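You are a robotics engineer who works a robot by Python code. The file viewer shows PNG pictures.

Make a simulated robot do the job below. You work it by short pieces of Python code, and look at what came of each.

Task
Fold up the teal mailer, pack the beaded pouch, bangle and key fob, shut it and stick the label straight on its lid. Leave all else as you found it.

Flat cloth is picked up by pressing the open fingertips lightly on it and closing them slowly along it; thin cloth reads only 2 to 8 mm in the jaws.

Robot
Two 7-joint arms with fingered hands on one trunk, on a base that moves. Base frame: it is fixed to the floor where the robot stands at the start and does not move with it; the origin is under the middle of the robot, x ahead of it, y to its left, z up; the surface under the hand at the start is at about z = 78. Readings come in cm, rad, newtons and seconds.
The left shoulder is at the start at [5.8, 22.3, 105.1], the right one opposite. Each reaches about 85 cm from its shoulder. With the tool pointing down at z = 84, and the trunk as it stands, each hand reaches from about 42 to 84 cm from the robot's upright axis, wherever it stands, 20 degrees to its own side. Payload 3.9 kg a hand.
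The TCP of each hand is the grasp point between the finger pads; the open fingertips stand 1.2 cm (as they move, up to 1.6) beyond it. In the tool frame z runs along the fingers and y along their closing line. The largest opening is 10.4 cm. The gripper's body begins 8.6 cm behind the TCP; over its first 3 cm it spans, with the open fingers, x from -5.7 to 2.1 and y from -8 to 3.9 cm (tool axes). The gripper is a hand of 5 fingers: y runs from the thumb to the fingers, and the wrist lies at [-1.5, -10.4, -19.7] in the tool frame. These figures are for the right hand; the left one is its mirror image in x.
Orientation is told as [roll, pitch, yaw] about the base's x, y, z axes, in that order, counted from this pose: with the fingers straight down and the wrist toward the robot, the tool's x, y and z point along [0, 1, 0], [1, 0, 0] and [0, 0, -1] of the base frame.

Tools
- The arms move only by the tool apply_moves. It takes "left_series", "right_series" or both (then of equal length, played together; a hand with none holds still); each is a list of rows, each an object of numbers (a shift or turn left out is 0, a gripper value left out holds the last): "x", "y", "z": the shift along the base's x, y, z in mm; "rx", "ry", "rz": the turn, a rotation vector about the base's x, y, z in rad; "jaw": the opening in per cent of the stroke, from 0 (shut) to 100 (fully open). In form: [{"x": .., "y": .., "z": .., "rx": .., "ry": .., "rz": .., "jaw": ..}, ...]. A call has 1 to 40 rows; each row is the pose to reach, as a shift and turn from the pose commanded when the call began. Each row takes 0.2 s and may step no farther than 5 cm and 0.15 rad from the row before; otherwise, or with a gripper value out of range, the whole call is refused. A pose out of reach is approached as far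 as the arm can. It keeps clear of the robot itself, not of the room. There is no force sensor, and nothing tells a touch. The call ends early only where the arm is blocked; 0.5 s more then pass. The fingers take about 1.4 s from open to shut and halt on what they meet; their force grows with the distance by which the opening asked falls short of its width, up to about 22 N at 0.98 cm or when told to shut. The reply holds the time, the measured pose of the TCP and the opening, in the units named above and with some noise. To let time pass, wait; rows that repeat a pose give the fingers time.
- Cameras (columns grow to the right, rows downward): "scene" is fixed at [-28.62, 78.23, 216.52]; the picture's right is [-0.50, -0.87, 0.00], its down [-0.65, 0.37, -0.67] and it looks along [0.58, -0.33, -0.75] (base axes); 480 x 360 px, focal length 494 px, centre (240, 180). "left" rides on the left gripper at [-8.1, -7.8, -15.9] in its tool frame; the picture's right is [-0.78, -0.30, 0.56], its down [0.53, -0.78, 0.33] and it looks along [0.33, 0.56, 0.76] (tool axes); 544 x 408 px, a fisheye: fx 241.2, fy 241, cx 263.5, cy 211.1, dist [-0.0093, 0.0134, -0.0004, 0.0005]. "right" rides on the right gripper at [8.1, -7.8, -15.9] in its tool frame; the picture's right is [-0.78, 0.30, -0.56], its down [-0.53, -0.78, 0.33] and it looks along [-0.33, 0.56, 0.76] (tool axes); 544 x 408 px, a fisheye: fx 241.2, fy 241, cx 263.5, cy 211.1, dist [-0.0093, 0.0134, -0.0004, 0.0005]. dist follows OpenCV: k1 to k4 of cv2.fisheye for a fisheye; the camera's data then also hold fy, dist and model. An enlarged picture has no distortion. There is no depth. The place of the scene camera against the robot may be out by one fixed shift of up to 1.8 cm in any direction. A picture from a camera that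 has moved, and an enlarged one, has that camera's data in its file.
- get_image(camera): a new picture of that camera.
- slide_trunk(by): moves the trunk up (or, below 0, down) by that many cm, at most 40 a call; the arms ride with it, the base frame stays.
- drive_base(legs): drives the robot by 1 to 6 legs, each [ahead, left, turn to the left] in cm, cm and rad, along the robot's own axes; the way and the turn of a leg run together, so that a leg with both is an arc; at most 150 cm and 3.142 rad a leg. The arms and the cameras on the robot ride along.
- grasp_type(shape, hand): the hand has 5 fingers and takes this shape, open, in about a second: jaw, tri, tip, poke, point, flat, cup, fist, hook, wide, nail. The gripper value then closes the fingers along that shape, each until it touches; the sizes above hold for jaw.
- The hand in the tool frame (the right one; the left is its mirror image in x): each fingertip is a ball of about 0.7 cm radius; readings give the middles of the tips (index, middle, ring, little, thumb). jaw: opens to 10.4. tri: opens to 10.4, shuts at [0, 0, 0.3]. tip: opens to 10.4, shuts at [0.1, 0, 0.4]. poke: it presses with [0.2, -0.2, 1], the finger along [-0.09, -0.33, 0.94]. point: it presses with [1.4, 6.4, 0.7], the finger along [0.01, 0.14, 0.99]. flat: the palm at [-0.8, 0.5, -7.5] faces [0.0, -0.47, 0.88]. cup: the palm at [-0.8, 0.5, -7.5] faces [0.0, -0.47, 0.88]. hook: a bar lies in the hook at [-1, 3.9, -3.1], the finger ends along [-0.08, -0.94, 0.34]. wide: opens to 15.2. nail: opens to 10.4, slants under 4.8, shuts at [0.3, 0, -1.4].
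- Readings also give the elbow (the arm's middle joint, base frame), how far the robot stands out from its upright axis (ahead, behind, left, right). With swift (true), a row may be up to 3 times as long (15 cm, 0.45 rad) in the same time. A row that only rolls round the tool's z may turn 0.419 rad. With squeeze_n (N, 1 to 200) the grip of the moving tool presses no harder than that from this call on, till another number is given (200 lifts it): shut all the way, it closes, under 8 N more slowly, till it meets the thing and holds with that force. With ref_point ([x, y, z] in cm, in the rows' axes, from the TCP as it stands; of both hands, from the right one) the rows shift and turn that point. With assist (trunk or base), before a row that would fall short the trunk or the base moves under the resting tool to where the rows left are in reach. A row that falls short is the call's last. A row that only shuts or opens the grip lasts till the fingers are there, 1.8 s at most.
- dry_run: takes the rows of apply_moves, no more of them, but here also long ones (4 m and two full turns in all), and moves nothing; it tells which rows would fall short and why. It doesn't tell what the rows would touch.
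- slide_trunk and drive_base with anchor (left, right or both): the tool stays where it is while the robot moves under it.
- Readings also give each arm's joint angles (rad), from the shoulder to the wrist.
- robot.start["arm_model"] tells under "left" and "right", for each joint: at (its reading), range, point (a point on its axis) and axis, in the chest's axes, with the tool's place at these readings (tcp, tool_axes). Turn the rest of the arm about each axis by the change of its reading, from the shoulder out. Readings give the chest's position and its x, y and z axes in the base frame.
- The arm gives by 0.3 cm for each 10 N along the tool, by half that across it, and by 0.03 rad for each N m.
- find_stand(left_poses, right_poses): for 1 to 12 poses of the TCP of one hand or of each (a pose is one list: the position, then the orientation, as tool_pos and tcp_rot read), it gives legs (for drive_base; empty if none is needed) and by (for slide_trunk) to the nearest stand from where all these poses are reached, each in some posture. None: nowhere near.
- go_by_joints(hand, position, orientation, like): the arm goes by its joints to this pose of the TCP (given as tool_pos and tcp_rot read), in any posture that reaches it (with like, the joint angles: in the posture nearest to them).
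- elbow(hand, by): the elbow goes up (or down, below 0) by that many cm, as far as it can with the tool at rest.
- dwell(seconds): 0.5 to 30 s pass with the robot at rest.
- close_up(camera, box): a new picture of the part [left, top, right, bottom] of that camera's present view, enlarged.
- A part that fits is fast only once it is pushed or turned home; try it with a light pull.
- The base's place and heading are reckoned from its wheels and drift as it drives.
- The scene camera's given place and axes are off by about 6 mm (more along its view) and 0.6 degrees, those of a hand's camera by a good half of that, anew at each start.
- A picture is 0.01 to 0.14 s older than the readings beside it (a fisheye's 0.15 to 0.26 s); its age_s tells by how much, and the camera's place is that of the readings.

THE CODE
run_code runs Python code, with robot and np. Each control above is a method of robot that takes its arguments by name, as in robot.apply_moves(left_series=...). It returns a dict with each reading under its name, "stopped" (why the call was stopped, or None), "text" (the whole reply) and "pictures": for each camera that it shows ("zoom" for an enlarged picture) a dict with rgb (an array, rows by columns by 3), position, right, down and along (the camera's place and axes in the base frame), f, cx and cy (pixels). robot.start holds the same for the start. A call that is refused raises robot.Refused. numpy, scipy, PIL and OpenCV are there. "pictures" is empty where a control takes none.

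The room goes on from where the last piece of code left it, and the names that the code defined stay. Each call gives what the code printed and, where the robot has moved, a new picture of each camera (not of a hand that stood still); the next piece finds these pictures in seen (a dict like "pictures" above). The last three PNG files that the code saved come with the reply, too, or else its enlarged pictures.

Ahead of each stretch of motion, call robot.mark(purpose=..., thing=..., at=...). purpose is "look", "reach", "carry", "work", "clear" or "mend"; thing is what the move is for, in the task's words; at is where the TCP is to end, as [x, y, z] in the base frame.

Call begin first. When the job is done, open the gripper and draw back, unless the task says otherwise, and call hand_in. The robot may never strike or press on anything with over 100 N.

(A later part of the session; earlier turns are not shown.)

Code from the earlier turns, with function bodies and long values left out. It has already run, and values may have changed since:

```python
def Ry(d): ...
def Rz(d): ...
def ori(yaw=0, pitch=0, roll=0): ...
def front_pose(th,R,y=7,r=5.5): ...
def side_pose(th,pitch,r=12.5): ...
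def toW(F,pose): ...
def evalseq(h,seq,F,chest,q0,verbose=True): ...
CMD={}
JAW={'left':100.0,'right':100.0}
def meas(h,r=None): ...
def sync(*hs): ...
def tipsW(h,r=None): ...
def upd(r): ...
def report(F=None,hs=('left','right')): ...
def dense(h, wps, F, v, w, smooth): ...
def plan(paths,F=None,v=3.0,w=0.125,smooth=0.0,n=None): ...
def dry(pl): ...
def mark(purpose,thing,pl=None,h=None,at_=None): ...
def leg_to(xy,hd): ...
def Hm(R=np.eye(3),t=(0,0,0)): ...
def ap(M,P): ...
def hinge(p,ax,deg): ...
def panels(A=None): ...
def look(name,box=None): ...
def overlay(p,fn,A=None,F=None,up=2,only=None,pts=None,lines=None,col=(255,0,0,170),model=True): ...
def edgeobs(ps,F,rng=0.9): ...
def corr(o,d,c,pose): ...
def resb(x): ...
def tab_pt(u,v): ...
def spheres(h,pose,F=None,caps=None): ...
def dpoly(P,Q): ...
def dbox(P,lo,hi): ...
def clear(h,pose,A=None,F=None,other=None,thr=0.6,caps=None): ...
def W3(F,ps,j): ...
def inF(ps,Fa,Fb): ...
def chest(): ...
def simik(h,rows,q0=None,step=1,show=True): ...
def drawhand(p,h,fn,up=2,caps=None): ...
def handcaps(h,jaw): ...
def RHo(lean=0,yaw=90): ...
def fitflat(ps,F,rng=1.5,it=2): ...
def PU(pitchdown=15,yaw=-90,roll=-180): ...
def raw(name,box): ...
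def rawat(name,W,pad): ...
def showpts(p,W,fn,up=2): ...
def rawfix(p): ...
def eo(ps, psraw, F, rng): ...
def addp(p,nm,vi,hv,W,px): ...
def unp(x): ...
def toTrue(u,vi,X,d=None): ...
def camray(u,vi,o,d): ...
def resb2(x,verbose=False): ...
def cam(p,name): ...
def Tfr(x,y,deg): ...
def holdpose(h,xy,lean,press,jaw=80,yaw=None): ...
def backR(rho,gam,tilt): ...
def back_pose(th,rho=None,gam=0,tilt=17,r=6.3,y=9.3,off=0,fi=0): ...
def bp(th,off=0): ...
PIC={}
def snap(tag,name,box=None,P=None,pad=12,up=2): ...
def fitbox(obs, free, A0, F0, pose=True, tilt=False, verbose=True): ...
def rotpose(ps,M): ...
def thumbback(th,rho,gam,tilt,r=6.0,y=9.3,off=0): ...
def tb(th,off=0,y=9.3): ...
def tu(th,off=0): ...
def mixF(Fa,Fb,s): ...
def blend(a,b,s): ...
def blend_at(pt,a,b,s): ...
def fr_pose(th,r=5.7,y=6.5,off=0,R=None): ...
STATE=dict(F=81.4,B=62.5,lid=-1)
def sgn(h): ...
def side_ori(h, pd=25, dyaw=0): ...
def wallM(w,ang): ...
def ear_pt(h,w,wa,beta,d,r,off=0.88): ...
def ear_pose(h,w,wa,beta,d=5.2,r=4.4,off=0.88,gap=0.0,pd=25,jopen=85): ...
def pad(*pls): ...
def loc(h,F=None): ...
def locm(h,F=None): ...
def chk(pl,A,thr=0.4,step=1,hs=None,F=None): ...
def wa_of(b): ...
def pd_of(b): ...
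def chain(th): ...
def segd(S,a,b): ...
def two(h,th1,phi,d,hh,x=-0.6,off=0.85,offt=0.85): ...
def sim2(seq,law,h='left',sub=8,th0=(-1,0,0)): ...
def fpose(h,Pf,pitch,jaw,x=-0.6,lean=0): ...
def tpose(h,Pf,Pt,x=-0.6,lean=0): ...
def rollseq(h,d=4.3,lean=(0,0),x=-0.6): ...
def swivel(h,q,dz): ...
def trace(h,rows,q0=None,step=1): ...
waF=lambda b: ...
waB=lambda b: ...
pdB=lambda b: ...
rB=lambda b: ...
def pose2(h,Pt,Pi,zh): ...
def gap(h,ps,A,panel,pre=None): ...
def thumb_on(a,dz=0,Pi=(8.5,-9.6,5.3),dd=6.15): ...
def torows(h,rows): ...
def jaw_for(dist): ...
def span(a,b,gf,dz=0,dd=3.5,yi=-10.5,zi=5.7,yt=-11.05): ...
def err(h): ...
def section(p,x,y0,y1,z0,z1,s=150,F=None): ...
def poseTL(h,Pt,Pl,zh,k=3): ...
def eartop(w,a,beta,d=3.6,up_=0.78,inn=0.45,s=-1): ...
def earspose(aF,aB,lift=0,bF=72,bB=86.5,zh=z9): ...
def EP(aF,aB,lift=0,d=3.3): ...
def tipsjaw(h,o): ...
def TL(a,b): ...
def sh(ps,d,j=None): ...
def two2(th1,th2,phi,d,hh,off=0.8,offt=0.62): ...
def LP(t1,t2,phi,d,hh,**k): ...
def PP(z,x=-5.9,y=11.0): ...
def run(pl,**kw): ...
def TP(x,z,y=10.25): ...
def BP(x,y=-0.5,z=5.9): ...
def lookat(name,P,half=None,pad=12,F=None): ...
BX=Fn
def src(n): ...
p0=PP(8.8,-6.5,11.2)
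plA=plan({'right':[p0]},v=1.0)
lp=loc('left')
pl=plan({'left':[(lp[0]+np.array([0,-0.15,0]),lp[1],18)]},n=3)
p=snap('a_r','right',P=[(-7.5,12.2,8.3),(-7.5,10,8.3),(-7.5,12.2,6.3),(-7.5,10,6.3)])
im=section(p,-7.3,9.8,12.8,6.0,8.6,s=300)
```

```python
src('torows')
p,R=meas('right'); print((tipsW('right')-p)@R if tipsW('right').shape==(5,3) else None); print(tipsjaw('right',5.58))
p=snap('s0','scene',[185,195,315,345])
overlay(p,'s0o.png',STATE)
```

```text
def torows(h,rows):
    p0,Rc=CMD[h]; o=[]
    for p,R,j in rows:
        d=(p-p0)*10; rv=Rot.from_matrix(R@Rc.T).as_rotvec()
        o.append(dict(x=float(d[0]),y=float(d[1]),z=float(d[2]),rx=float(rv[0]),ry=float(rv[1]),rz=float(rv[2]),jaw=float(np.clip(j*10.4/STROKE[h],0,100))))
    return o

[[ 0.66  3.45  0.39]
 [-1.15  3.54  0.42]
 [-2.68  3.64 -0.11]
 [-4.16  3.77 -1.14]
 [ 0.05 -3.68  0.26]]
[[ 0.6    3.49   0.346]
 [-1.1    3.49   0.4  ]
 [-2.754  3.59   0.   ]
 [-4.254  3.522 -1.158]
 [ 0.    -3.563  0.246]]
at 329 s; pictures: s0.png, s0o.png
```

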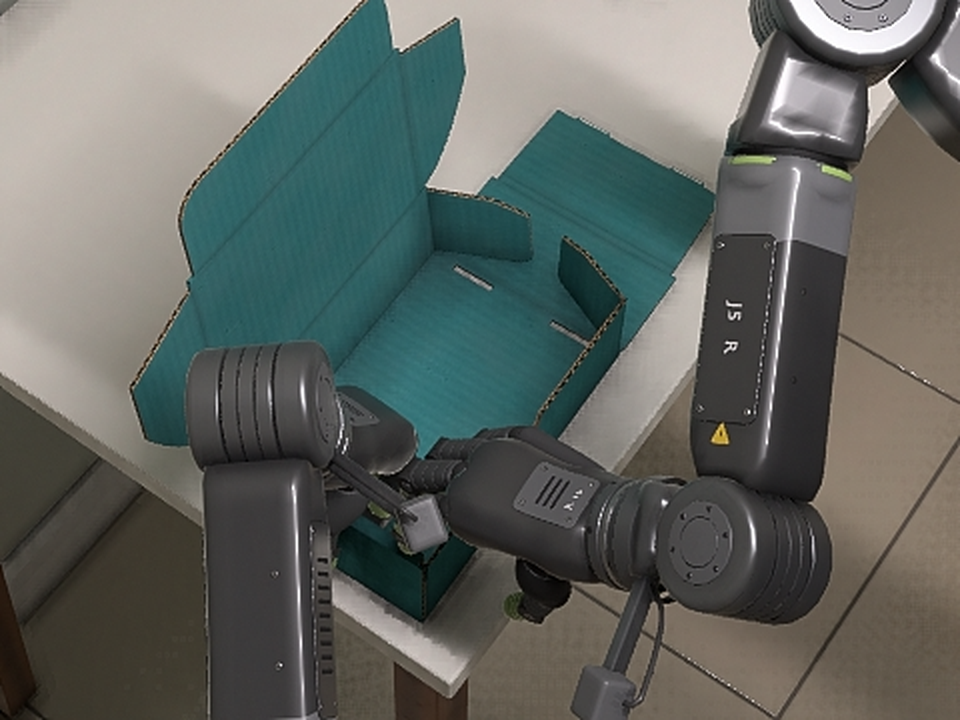

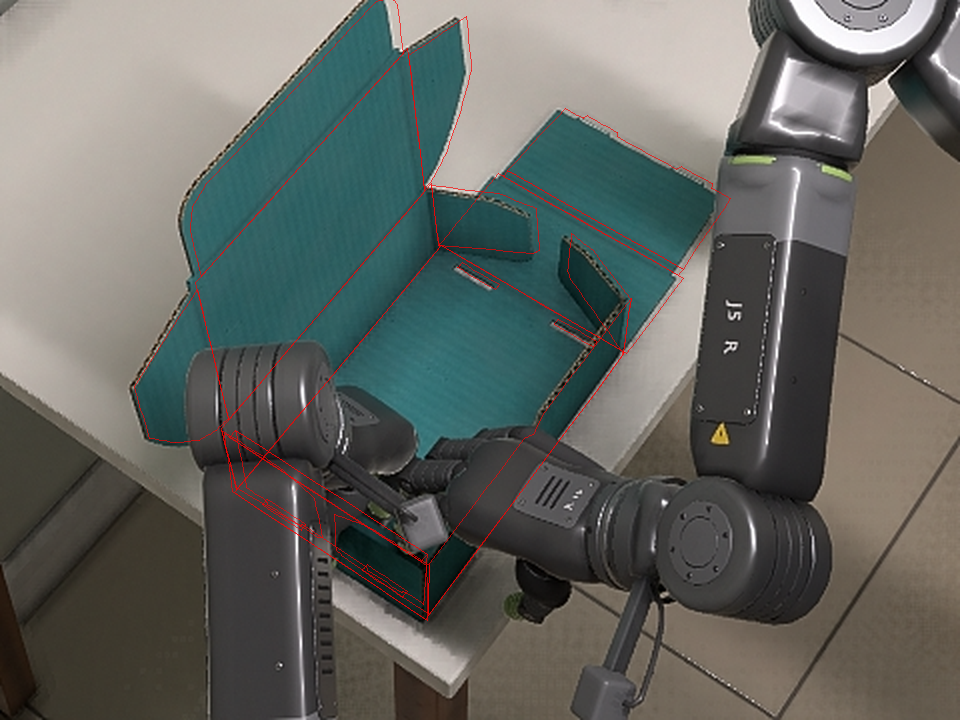

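```python
obs=[('s0','oL',0,425,620),('s0','oL',3,426,566),('s0','F',6,624,299),('s0','B',0,436,250),('s0','B',3,427,189),('s0','iR',2,558,111),('s0','oR',3,676,278),
('s0','eFR',3,566,238),('s0','eFR',2,560,277),('s0','eBR',3,529,214),('s0','eBR',2,529,259),('s0','dR',5,457,18),('s0','dR',4,464,70),('s0','dL',5,131,387),('s0','dL',4,146,439),('s0','lid',2,190,280),('s0','lid',3,398,52)]
A,F=fitbox(obs,['F','B','lid','eFR','eBR','dL','dR'],STATE,BX)
print(BX.l(F.o).round(2))
overlay(PIC['s0'],'s0o.png',A,F)
def earsim(ps,A):
    out=[]
    for e in ('eFR','eBR'):
        b=175
        # ear is pushed from outside: find the least angle, coming from above, that is free
        while b>60 and gap('right',ps,{**A,e:b},e)>0: b-=1
        out.append(b)
    return out
for pd in (25,35,45):
    zh=(0,np.cos(np.radians(pd)),-np.sin(np.radians(pd)))
    for (x,y) in [(3.2,-15.5),(3.4,-13),(4.0,-10.5),(4.8,-8.6),(5.3,-7.7)]:
        ps=pose2('right',(-x,y,4.3),(x+0.3,y+0.3,5.0),zh)
        bs=earsim(ps,A)
        print(pd,x,y,bs,round(ps[2]),clear('right',W3(BX,ps,ps[2]),{**A,'eFR':bs[0]+1,'eBR':bs[1]+1},thr=0.5))
```

```text
s0 oL 0 0.15;  s0 oL 3 0.16;  s0 F 6 0.1;  s0 B 0 0.13;  s0 B 3 0.28;  s0 iR 2 0.15;  s0 oR 3 0.19;  s0 eFR 3 0.23;  s0 eFR 2 0.17;  s0 eBR 3 0.13;  s0 eBR 2 0.31;  s0 dR 5 0.14;  s0 dR 4 0.06;  s0 dL 5 0.18;  s0 dL 4 0.15;  s0 lid 2 0.24;  s0 lid 3 0.22;
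pose in T [ 11.55 -13.59  -0.06] 1.1 tilt [ 0. -0.] {'F': np.float64(89.7), 'B': np.float64(84.6), 'lid': np.float64(0.1), 'eFR': np.float64(66.4), 'eBR': np.float64(68.5), 'dL': np.float64(0.8), 'dR': np.float64(-0.6)}
[ 0.13  0.26 -0.  ]
25 3.2 -15.5 [60, 60] 50 ['table:f3d 0.4', 'eBR:f0d 0.4', 'oR:f3d 0.2', 'sR:f3d 0.3']
25 3.4 -13 [78, 82] 54 ['table:f3d 0.4', 'eFR:td -0.0', 'eBR:f0d -0.0', 'oR:f3d 0.2']
25 4.0 -10.5 [116, 119] 66 ['table:f3d 0.4', 'eFR:td -0.0', 'eBR:f0d -0.0', 'oR:f3d 0.3']
25 4.8 -8.6 [147, 148] 81 ['table:f3d 0.5', 'base:f3d 0.4', 'eFR:td -0.0', 'eBR:f0d 0.0', 'oR:f3d 0.4']
25 5.3 -7.7 [159, 159] 91 ['base:f3d 0.4', 'eFR:td -0.0', 'eBR:f0d -0.0', 'oR:f3d 0.4']
35 3.2 -15.5 [60, 60] 50 ['eBR:f0d 0.4']
35 3.4 -13 [78, 82] 54 ['eFR:td -0.0', 'eBR:f0d -0.0']
35 4.0 -10.5 [116, 119] 66 ['eFR:td -0.0', 'eBR:f0d -0.0']
35 4.8 -8.6 [147, 148] 81 ['eFR:td -0.0', 'eBR:f0d 0.0']
35 5.3 -7.7 [159, 159] 91 ['eFR:td -0.0', 'eBR:f0d -0.0']
45 3.2 -15.5 [60, 60] 50 ['eBR:f0d 0.4']
45 3.4 -13 [78, 82] 54 ['eFR:td -0.0', 'eBR:f0d -0.0']
45 4.0 -10.5 [116, 119] 66 ['eFR:td -0.0', 'eBR:f0d -0.0']
45 4.8 -8.6 [147, 148] 81 ['eFR:td -0.0', 'eBR:f0d 0.0']
45 5.3 -7.7 [159, 159] 91 ['eFR:td -0.0', 'eBR:f0d -0.0']
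at 329 s; pictures: s0o.png
```

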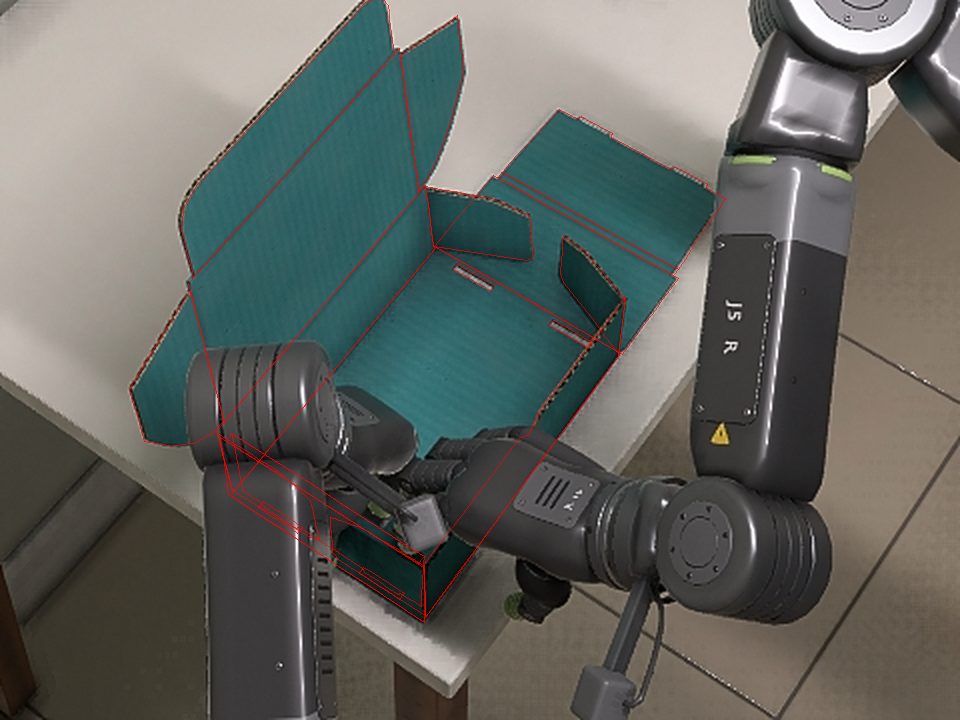

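```python
BX=F; STATE.update(A); STATE.update(dL=0,dR=0,lid=0)
zE=(0,np.cos(np.radians(35)),-np.sin(np.radians(35)))
def EPo(x,y,dz=0): return pose2('right',(-x,y,4.3+dz),(x+0.3,y+0.3,5.0+dz),zE)
e0=EPo(3.2,-16.0)
cr=loc('right')
w1=(cr[0]+np.array([-0.6,-5,1.2]),cr[1],55)
w2=(np.array([-6,-6,11.0]),blend(cr,e0,0.4)[1],52)
w3=(np.array([-1.5,-15,10.0]),blend(cr,e0,0.9)[1],50)
plR=plan({'right':[w1,w2,w3,e0]},smooth=1.0)
def Lpin(pitch,z,j): return (np.array([-0.9,11.25,z]),ori(-90,pitch)@Ry(2),j)
plL=plan({'left':[blend(loc('left'),Lpin(-5,5,24),0.3)+(24,),Lpin(-5,5,24),Lpin(-5,5,15)]},n=len(plR['right'])-4)
plL['left']=[(*CMD['left'],JAW['left'])]*4+plL['left']
pl={**plL,**plR}
print(len(pl['right']))
chk(pl,STATE,thr=0.35)
dry(pl); trace('right',pl['right'],step=3); trace('left',pl['left'],step=5)
```

```text
13
0 left ['oL:td 0.3', 'HANDS palm0-f1m 1.7']
0 right ['HANDS f1m-palm0 1.7']
1 left ['oL:td 0.3', 'HANDS palm0-f0d 1.9']
1 right ['HANDS f0d-palm0 1.9']
2 left ['oL:td 0.3', 'HANDS palm0-f0d 2.6']
2 right ['HANDS f0d-palm0 2.6']
3 left ['oL:td 0.3']
11 left ['iL:f0d 0.3']
12 left ['iL:f0d 0.2']
dry 13 every row is in reach
left fingertips at the last pose, as now bent (base frame): [[35.9, 48.0, 82.3], [37.4, 48.7, 82.4], [38.9, 49.3, 82.8], [40.4, 49.8, 84.1], [35.0, 51.2, 82.8]]
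right fingertips at the last pose, as now bent (base frame): [[51.4, 27.6, 83.0], [51.9, 26.7, 81.6], [52.5, 25.6, 80.5], [53.5, 24.1, 79.9], [45.2, 24.2, 82.3]]
0 0.0 [ 2.05  0.04 -1.91  2.15  0.83 -1.61  2.15] el [-16. -19.  37.] wr [-26.   6.  24.] 33.0
3 0.0 [ 2.    0.48 -1.88  2.36  0.68 -1.44  2.05] el [-19. -33.  35.] wr [-24.  -5.  26.] 28.0
6 0.0 [ 1.85  0.99 -1.78  2.33  0.68 -0.95  1.8 ] el [-28. -46.  29.] wr [-19. -17.  26.] 29.0
9 0.0 [ 1.74  1.23 -1.78  2.09  1.13 -0.37  1.37] el [-35. -50.  27.] wr [-14. -29.  22.] 35.0
12 0.0 [ 1.41  1.21 -1.6   1.85  2.01 -0.21  0.44] el [-35. -49.  23.] wr [-11. -33.  14.] 41.0
0 0.0 [ 1.23  0.43 -0.91  1.58  1.3  -1.65 -0.65] el [-19.  37.  14.] wr [-0. 16. 25.] 47.0
5 0.0 [ 1.32  0.51 -1.03  1.59  1.43 -1.51 -0.64] el [-19.  39.  16.] wr [-0. 17. 25.] 47.0
10 0.0 [ 1.34  0.58 -1.04  1.6   1.55 -1.4  -0.66] el [-20.  42.  17.] wr [-0. 20. 26.] 47.0
12 0.0 [ 1.35  0.59 -1.07  1.6   1.57 -1.38 -0.66] el [-20.  42.  18.] wr [-0. 20. 26.] 47.0
at 329 s; pictures: scene
```

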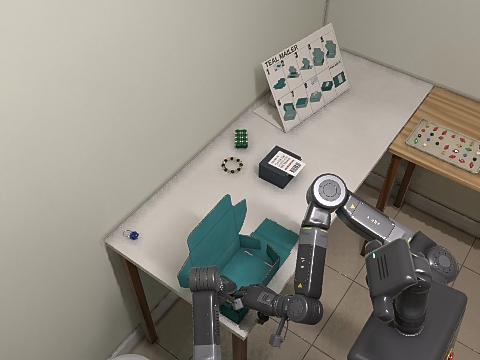

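```python
w1=(np.array([-9.6,5.0,10.0]),cr[1],55)
w2=(np.array([-3,-3.5,11.5]),blend(cr,e0,0.35)[1],52)
w3=(np.array([-0.5,-15,10.0]),blend(cr,e0,0.9)[1],50)
plR=plan({'right':[w1,w2,w3,e0]},smooth=1.0,v=2.7)
plL=plan({'left':[blend(loc('left'),Lpin(-5,5,24),0.3)+(24,),Lpin(-5,5,24),Lpin(-5,5,15)]},n=len(plR['right'])-4)
plL['left']=[(*CMD['left'],JAW['left'])]*4+plL['left']
pl={**plL,**plR}
chk(pl,STATE,thr=0.3,hs=['right']); trace('right',pl['right'],step=3)
mark('reach','right ears of the teal mailer',pl,'right')
r=run(pl); report()
snap('a_r','right',P=[(-7.5,11.3,7.6),(7.5,11.3,7.6),(-7.5,9,0),(7.5,9,0)])
p=snap('s0','scene',[185,195,315,345]); overlay(p,'s0.png',STATE)
```

```text
0 right ['HANDS f1m-palm0 1.4']
1 right ['HANDS f0d-palm0 1.3']
2 right ['HANDS f0d-palm0 1.3']
3 right ['HANDS f0d-palm0 2.4']
0 0.0 [ 2.05  0.04 -1.91  2.14  0.83 -1.6   2.14] el [-16. -19.  37.] wr [-26.   7.  24.] 34.0
3 0.0 [ 2.02  0.4  -1.87  2.28  0.73 -1.46  2.02] el [-18. -31.  35.] wr [-23.  -2.  26.] 30.0
6 0.0 [ 1.88  0.81 -1.76  2.25  0.7  -1.07  1.8 ] el [-24. -42.  30.] wr [-17. -13.  27.] 31.0
9 0.0 [ 1.72  1.15 -1.7   2.11  0.97 -0.52  1.51] el [-33. -48.  27.] wr [-14. -25.  23.] 35.0
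12 0.0 [ 1.52  1.21 -1.69  1.89  1.87 -0.21  0.61] el [-35. -49.  24.] wr [-11. -33.  16.] 40.0
13 0.0 [ 1.39  1.21 -1.57  1.85  1.99 -0.22  0.46] el [-35. -49.  23.] wr [-11. -33.  14.] 41.0
t 333.2 stopped None
left tcp [-0.78 11.13  4.91] err [ 0.12 -0.12 -0.09] [ 0.004 -0.002 -0.002] open 1.52 jaw q [ 1.17  0.46 -0.75  1.61  1.36 -1.61 -0.68] elbow [-20.  38.  12.]
   tips [[-1.26, 9.69, 4.45], [0.37, 9.61, 4.36], [1.88, 9.48, 4.87], [3.36, 9.18, 6.17], [-0.81, 12.77, 4.66]]
right tcp [  0.09 -16.03   4.48] err [-0.09  0.24 -0.1 ] [ 0.004  0.005 -0.005] open 5.26 wide q [ 1.59  1.2  -1.81  1.87  2.16 -0.15  0.35] elbow [-34. -49.  25.]
   tips [[3.41, -15.46, 4.82], [3.54, -16.39, 3.53], [3.52, -17.58, 2.39], [3.64, -19.54, 1.87], [-3.4, -15.72, 4.23]]
at 333 s; pictures: scene, right, left, a_r.png, s0.png
```

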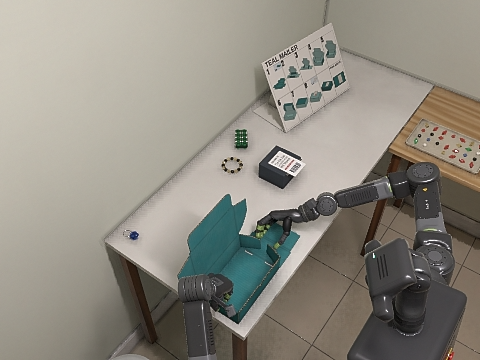

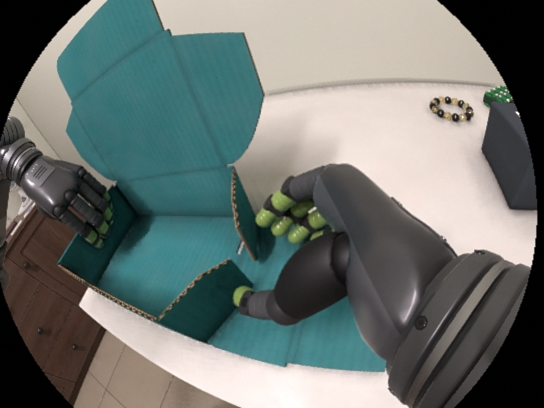

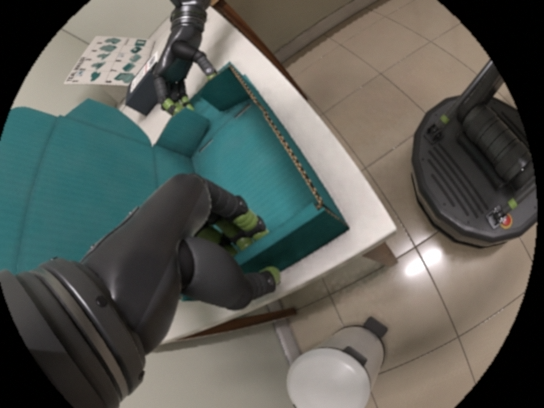

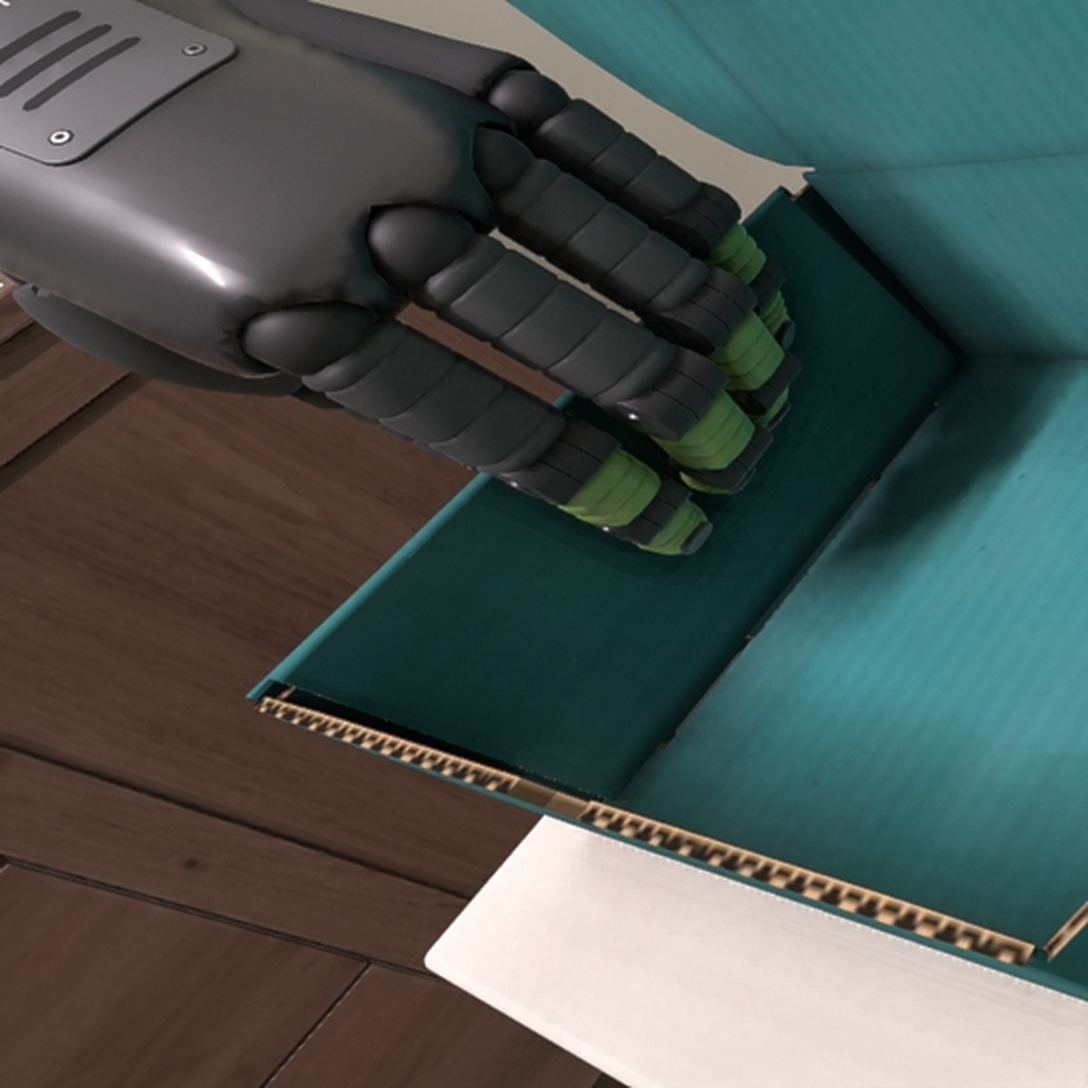

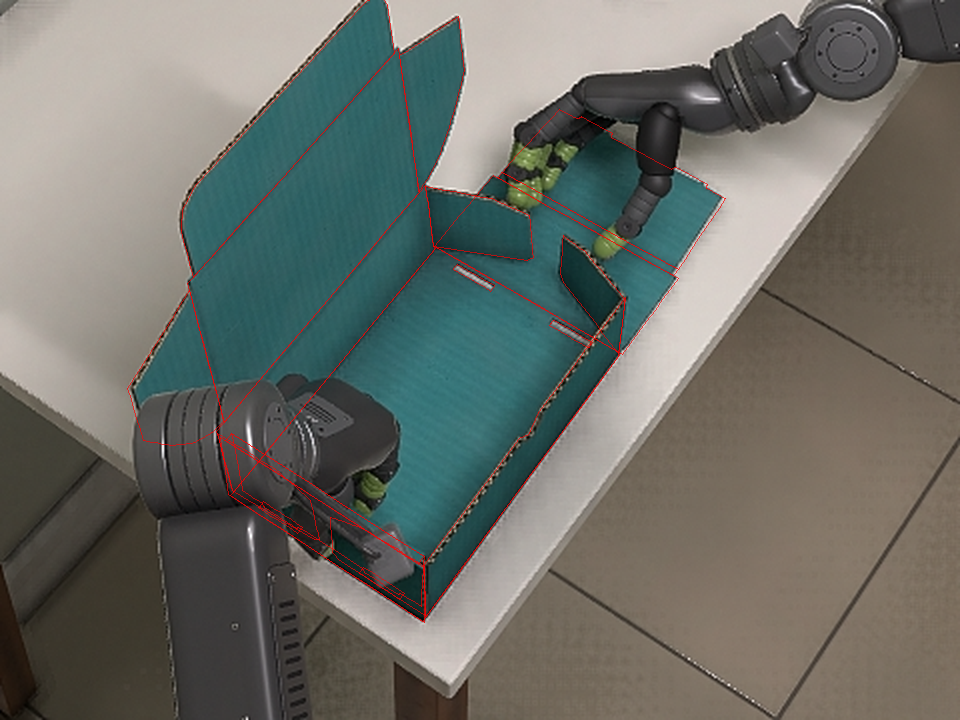

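```python
snap('a_r','right',P=[(-6.5,10.8,1.5),(6.5,10.8,1.5),(-6.5,10,0),(6.5,10,0)],pad=2)
None
```

```text
at 333 s; pictures: a_r.png
```

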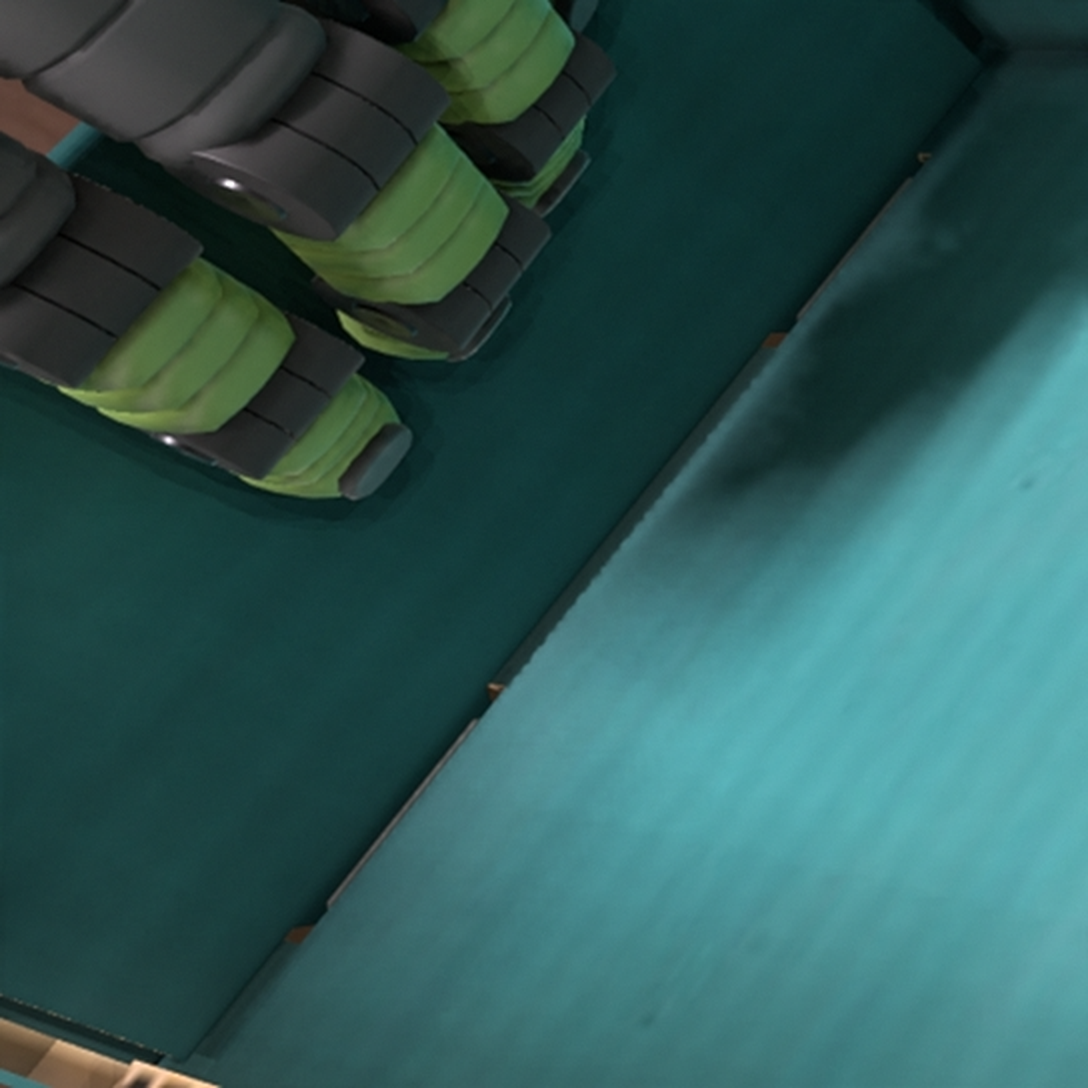

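```python
pl=plan({'left':[Lpin(-5,5,0)]},n=1)
mark('work','teal mailer (hold by its left wall)',pl)
r=run(pl,squeeze_n=200); report(hs=('left',))
pl=plan({'right':[EPo(3.3,-13.2),EPo(4.0,-10.7),EPo(4.7,-8.8),EPo(5.2,-7.9)]},v=1.2,smooth=0.5)
print(len(pl['right']))
mark('work','right ears of the teal mailer',pl)
r=run(pl); report()
p=snap('s0','scene',[185,195,315,345]); overlay(p,'s0o.png',{**STATE,'eFR':158,'eBR':158})
p=snap('a_l','left',P=[(-8,-12,7.6),(8,-12,7.6),(-8,-3,0),(8,-3,0)])
```

```text
t 334.6 stopped None
left tcp [-0.77 11.12  4.89] err [ 0.13 -0.13 -0.11] [ 0.003 -0.003 -0.001] open 0.44 jaw q [ 1.17  0.46 -0.75  1.61  1.36 -1.61 -0.68] elbow [-20.  39.  12.]
   tips [[-1.52, 10.22, 4.39], [0.42, 10.28, 4.59], [2.03, 10.43, 4.87], [3.35, 10.38, 6.16], [-0.84, 12.2, 4.74]]
8
t 336.8 stopped None
left tcp [-0.8  11.2   4.93] err [ 0.1  -0.05 -0.07] [ 0.003 -0.002 -0.005] open 0.52 jaw q [ 1.17  0.46 -0.75  1.61  1.36 -1.62 -0.68] elbow [-20.  39.  12.]
   tips [[-1.43, 10.29, 4.47], [0.38, 10.35, 4.62], [2.0, 10.5, 4.91], [3.37, 10.46, 6.33], [-0.71, 12.21, 4.82]]
right tcp [ 0.26 -8.02  4.49] err [ 0.08  0.12 -0.07] [ 0.002 -0.    -0.004] open 9.55 wide q [ 2.04  0.88 -2.41  1.94  2.25  0.22  0.53] elbow [-27. -44.  32.]
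   tips [[6.07, -7.61, 4.93], [5.6, -8.51, 3.44], [5.72, -9.53, 2.3], [5.66, -11.87, 2.03], [-5.22, -7.63, 4.3]]
at 338 s; pictures: scene, right, left, s0.png, s0o.png, a_l.png
```

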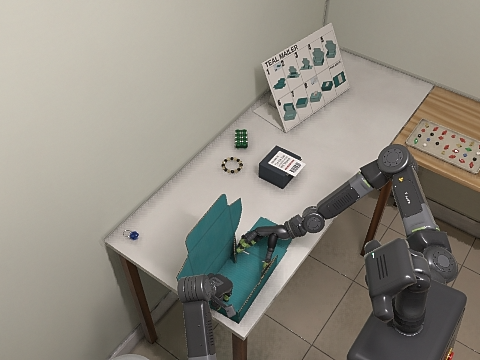

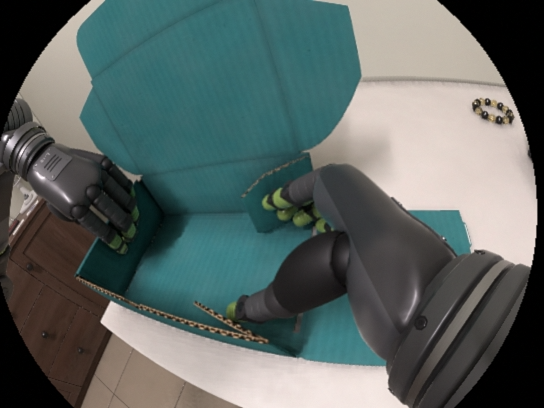

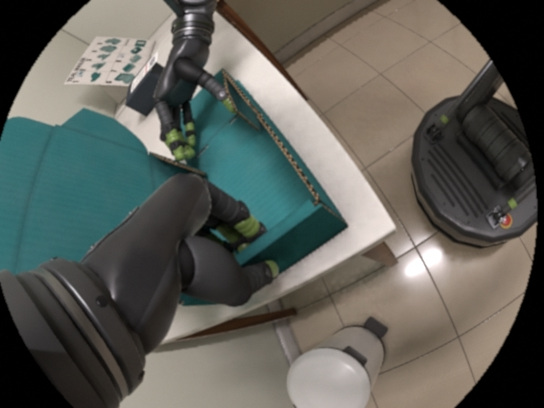

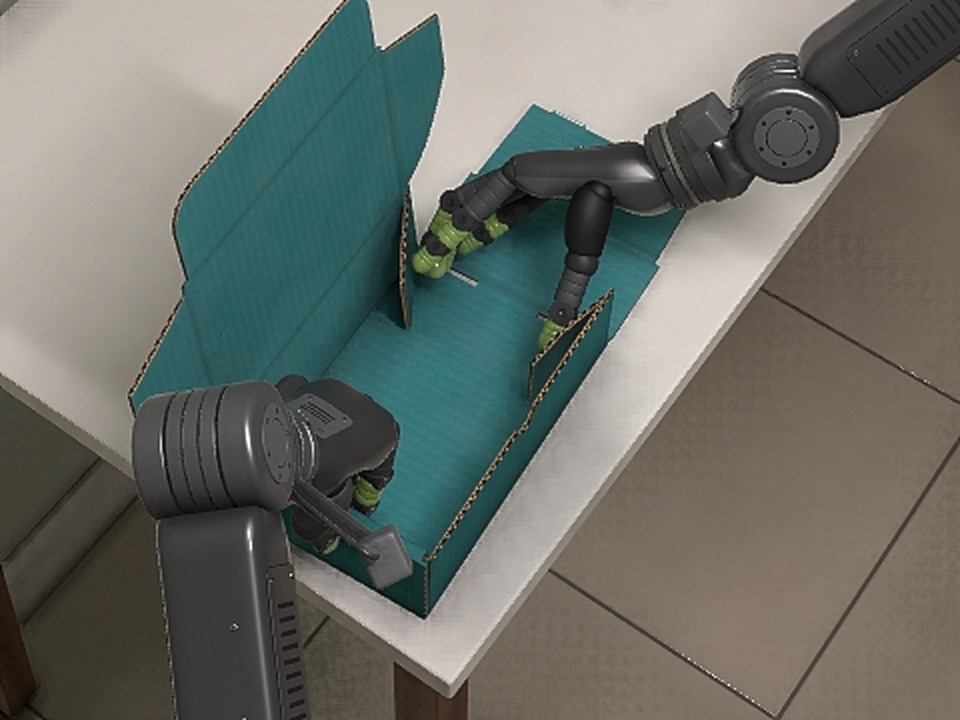

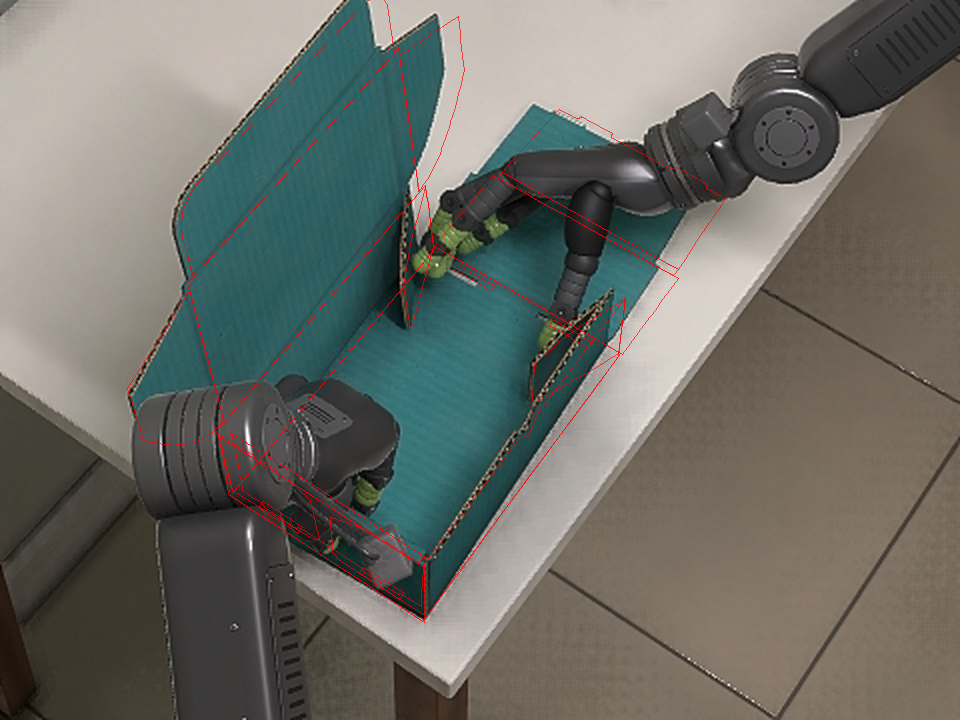

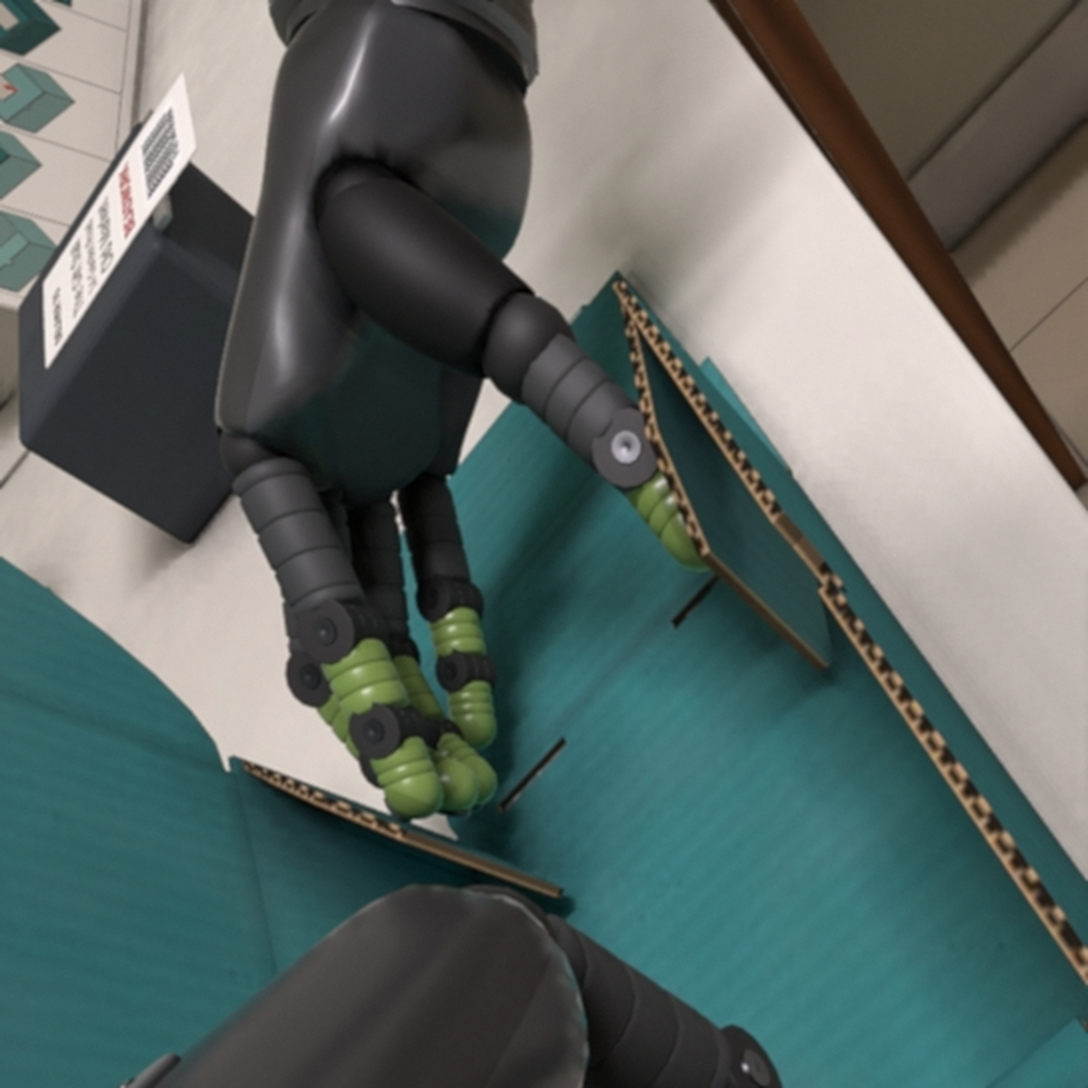

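```python
obs=[('s0','oL',0,425,617),('s0','oL',3,427,562),('s0','F',6,611,291),('s0','B',3,409,189),('s0','iR',2,533,104),('s0','oR',3,659,267),
('s0','eFR',3,533,362),('s0','eFR',2,531,396),('s0','eBR',3,402,285),('s0','eBR',2,407,327),('s0','dR',5,437,15),('s0','dR',4,444,68),('s0','dL',5,130,392),('s0','lid',2,184,282),('s0','lid',3,379,50),
('a_l','F',6,618,282),('a_l','eFR',3,703,553),('a_l','eFR',2,826,667),('a_l','eBR',3,405,835),('a_l','eBR',2,562,892),('a_l','B',3,236,762)]
A,F=fitbox(obs,['F','B','lid','eFR','eBR'],{**STATE,'eFR':160,'eBR':150},BX,tilt=True)
print(BX.l(F.o).round(2))
overlay(PIC['a_l'],'s0o.png',A,F); None
```

```text
s0 oL 0 0.13;  s0 oL 3 0.12;  s0 F 6 0.33;  s0 B 3 0.32;  s0 iR 2 0.15;  s0 oR 3 0.09;  s0 eFR 3 0.13;  s0 eFR 2 0.35;  s0 eBR 3 0.25;  s0 eBR 2 0.25;  s0 dR 5 0.14;  s0 dR 4 0.04;  s0 dL 5 0.15;  s0 lid 2 0.2;  s0 lid 3 0.32;  a_l F 6 0.01;  a_l eFR 3 0.07;  a_l eFR 2 0.18;  a_l eBR 3 0.21;  a_l eBR 2 0.35;  a_l B 3 0.05;
pose in T [ 12.09 -13.32   0.16] 4.1 tilt [1.  0.5] {'F': np.float64(87.7), 'B': np.float64(86.0), 'lid': np.float64(-1.1), 'eFR': np.float64(163.7), 'eBR': np.float64(150.1)}
[0.54 0.26 0.21]
at 338 s; pictures: s0o.png
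```

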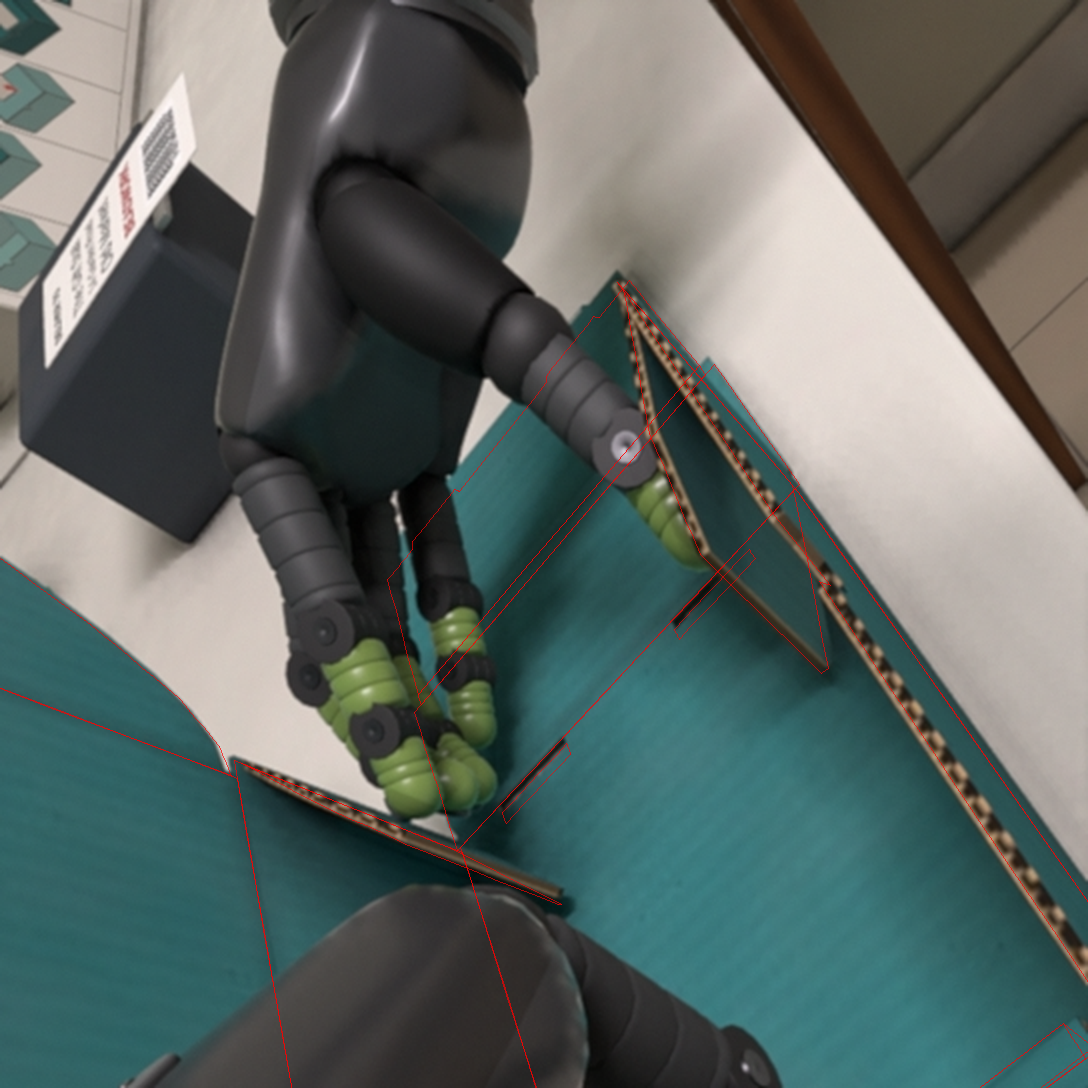

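```python
pl=plan({'right':[sh(EPo(4.5,-9.3),(0.4,0,0)),sh(EPo(3.6,-12),(0.6,0,0)),sh(EPo(3.3,-15.5),(0.6,0,0.5))]},v=1.8,smooth=0.5)
mark('clear','right ears of the teal mailer',pl)
r=run(pl); report()
p=snap('s0','scene',[185,195,315,345])
p=snap('a_l','left',P=[(-8,-14,7.6),(9,-14,7.6),(-8,-6,0),(9,-6,0)])
p=snap('a_r','right',P=[(-8,-14,7.6),(9,-14,7.6),(-8,-8,0),(9,-8,0)])
```

```text
t 339.4 stopped None
left tcp [-0.78 11.17  4.94] err [ 0.12 -0.08 -0.06] [ 0.005 -0.002 -0.003] open 0.47 jaw q [ 1.17  0.46 -0.75  1.61  1.36 -1.61 -0.68] elbow [-20.  39.  12.]
   tips [[-1.41, 10.26, 4.48], [0.28, 10.44, 4.6], [2.02, 10.49, 4.92], [3.46, 10.42, 6.35], [-0.69, 12.19, 4.83]]
right tcp [  0.92 -15.69   5.08] err [0.14 0.08 0.  ] [0.005 0.011 0.003] open 5.31 wide q [ 1.56  1.18 -1.74  1.84  2.12 -0.19  0.39] elbow [-34. -49.  24.]
   tips [[4.39, -15.09, 5.46], [4.34, -16.07, 3.96], [4.46, -17.28, 2.96], [4.65, -19.14, 2.33], [-2.56, -15.39, 4.78]]
at 339 s; pictures: scene, right, s0.png, a_l.png, a_r.png
```

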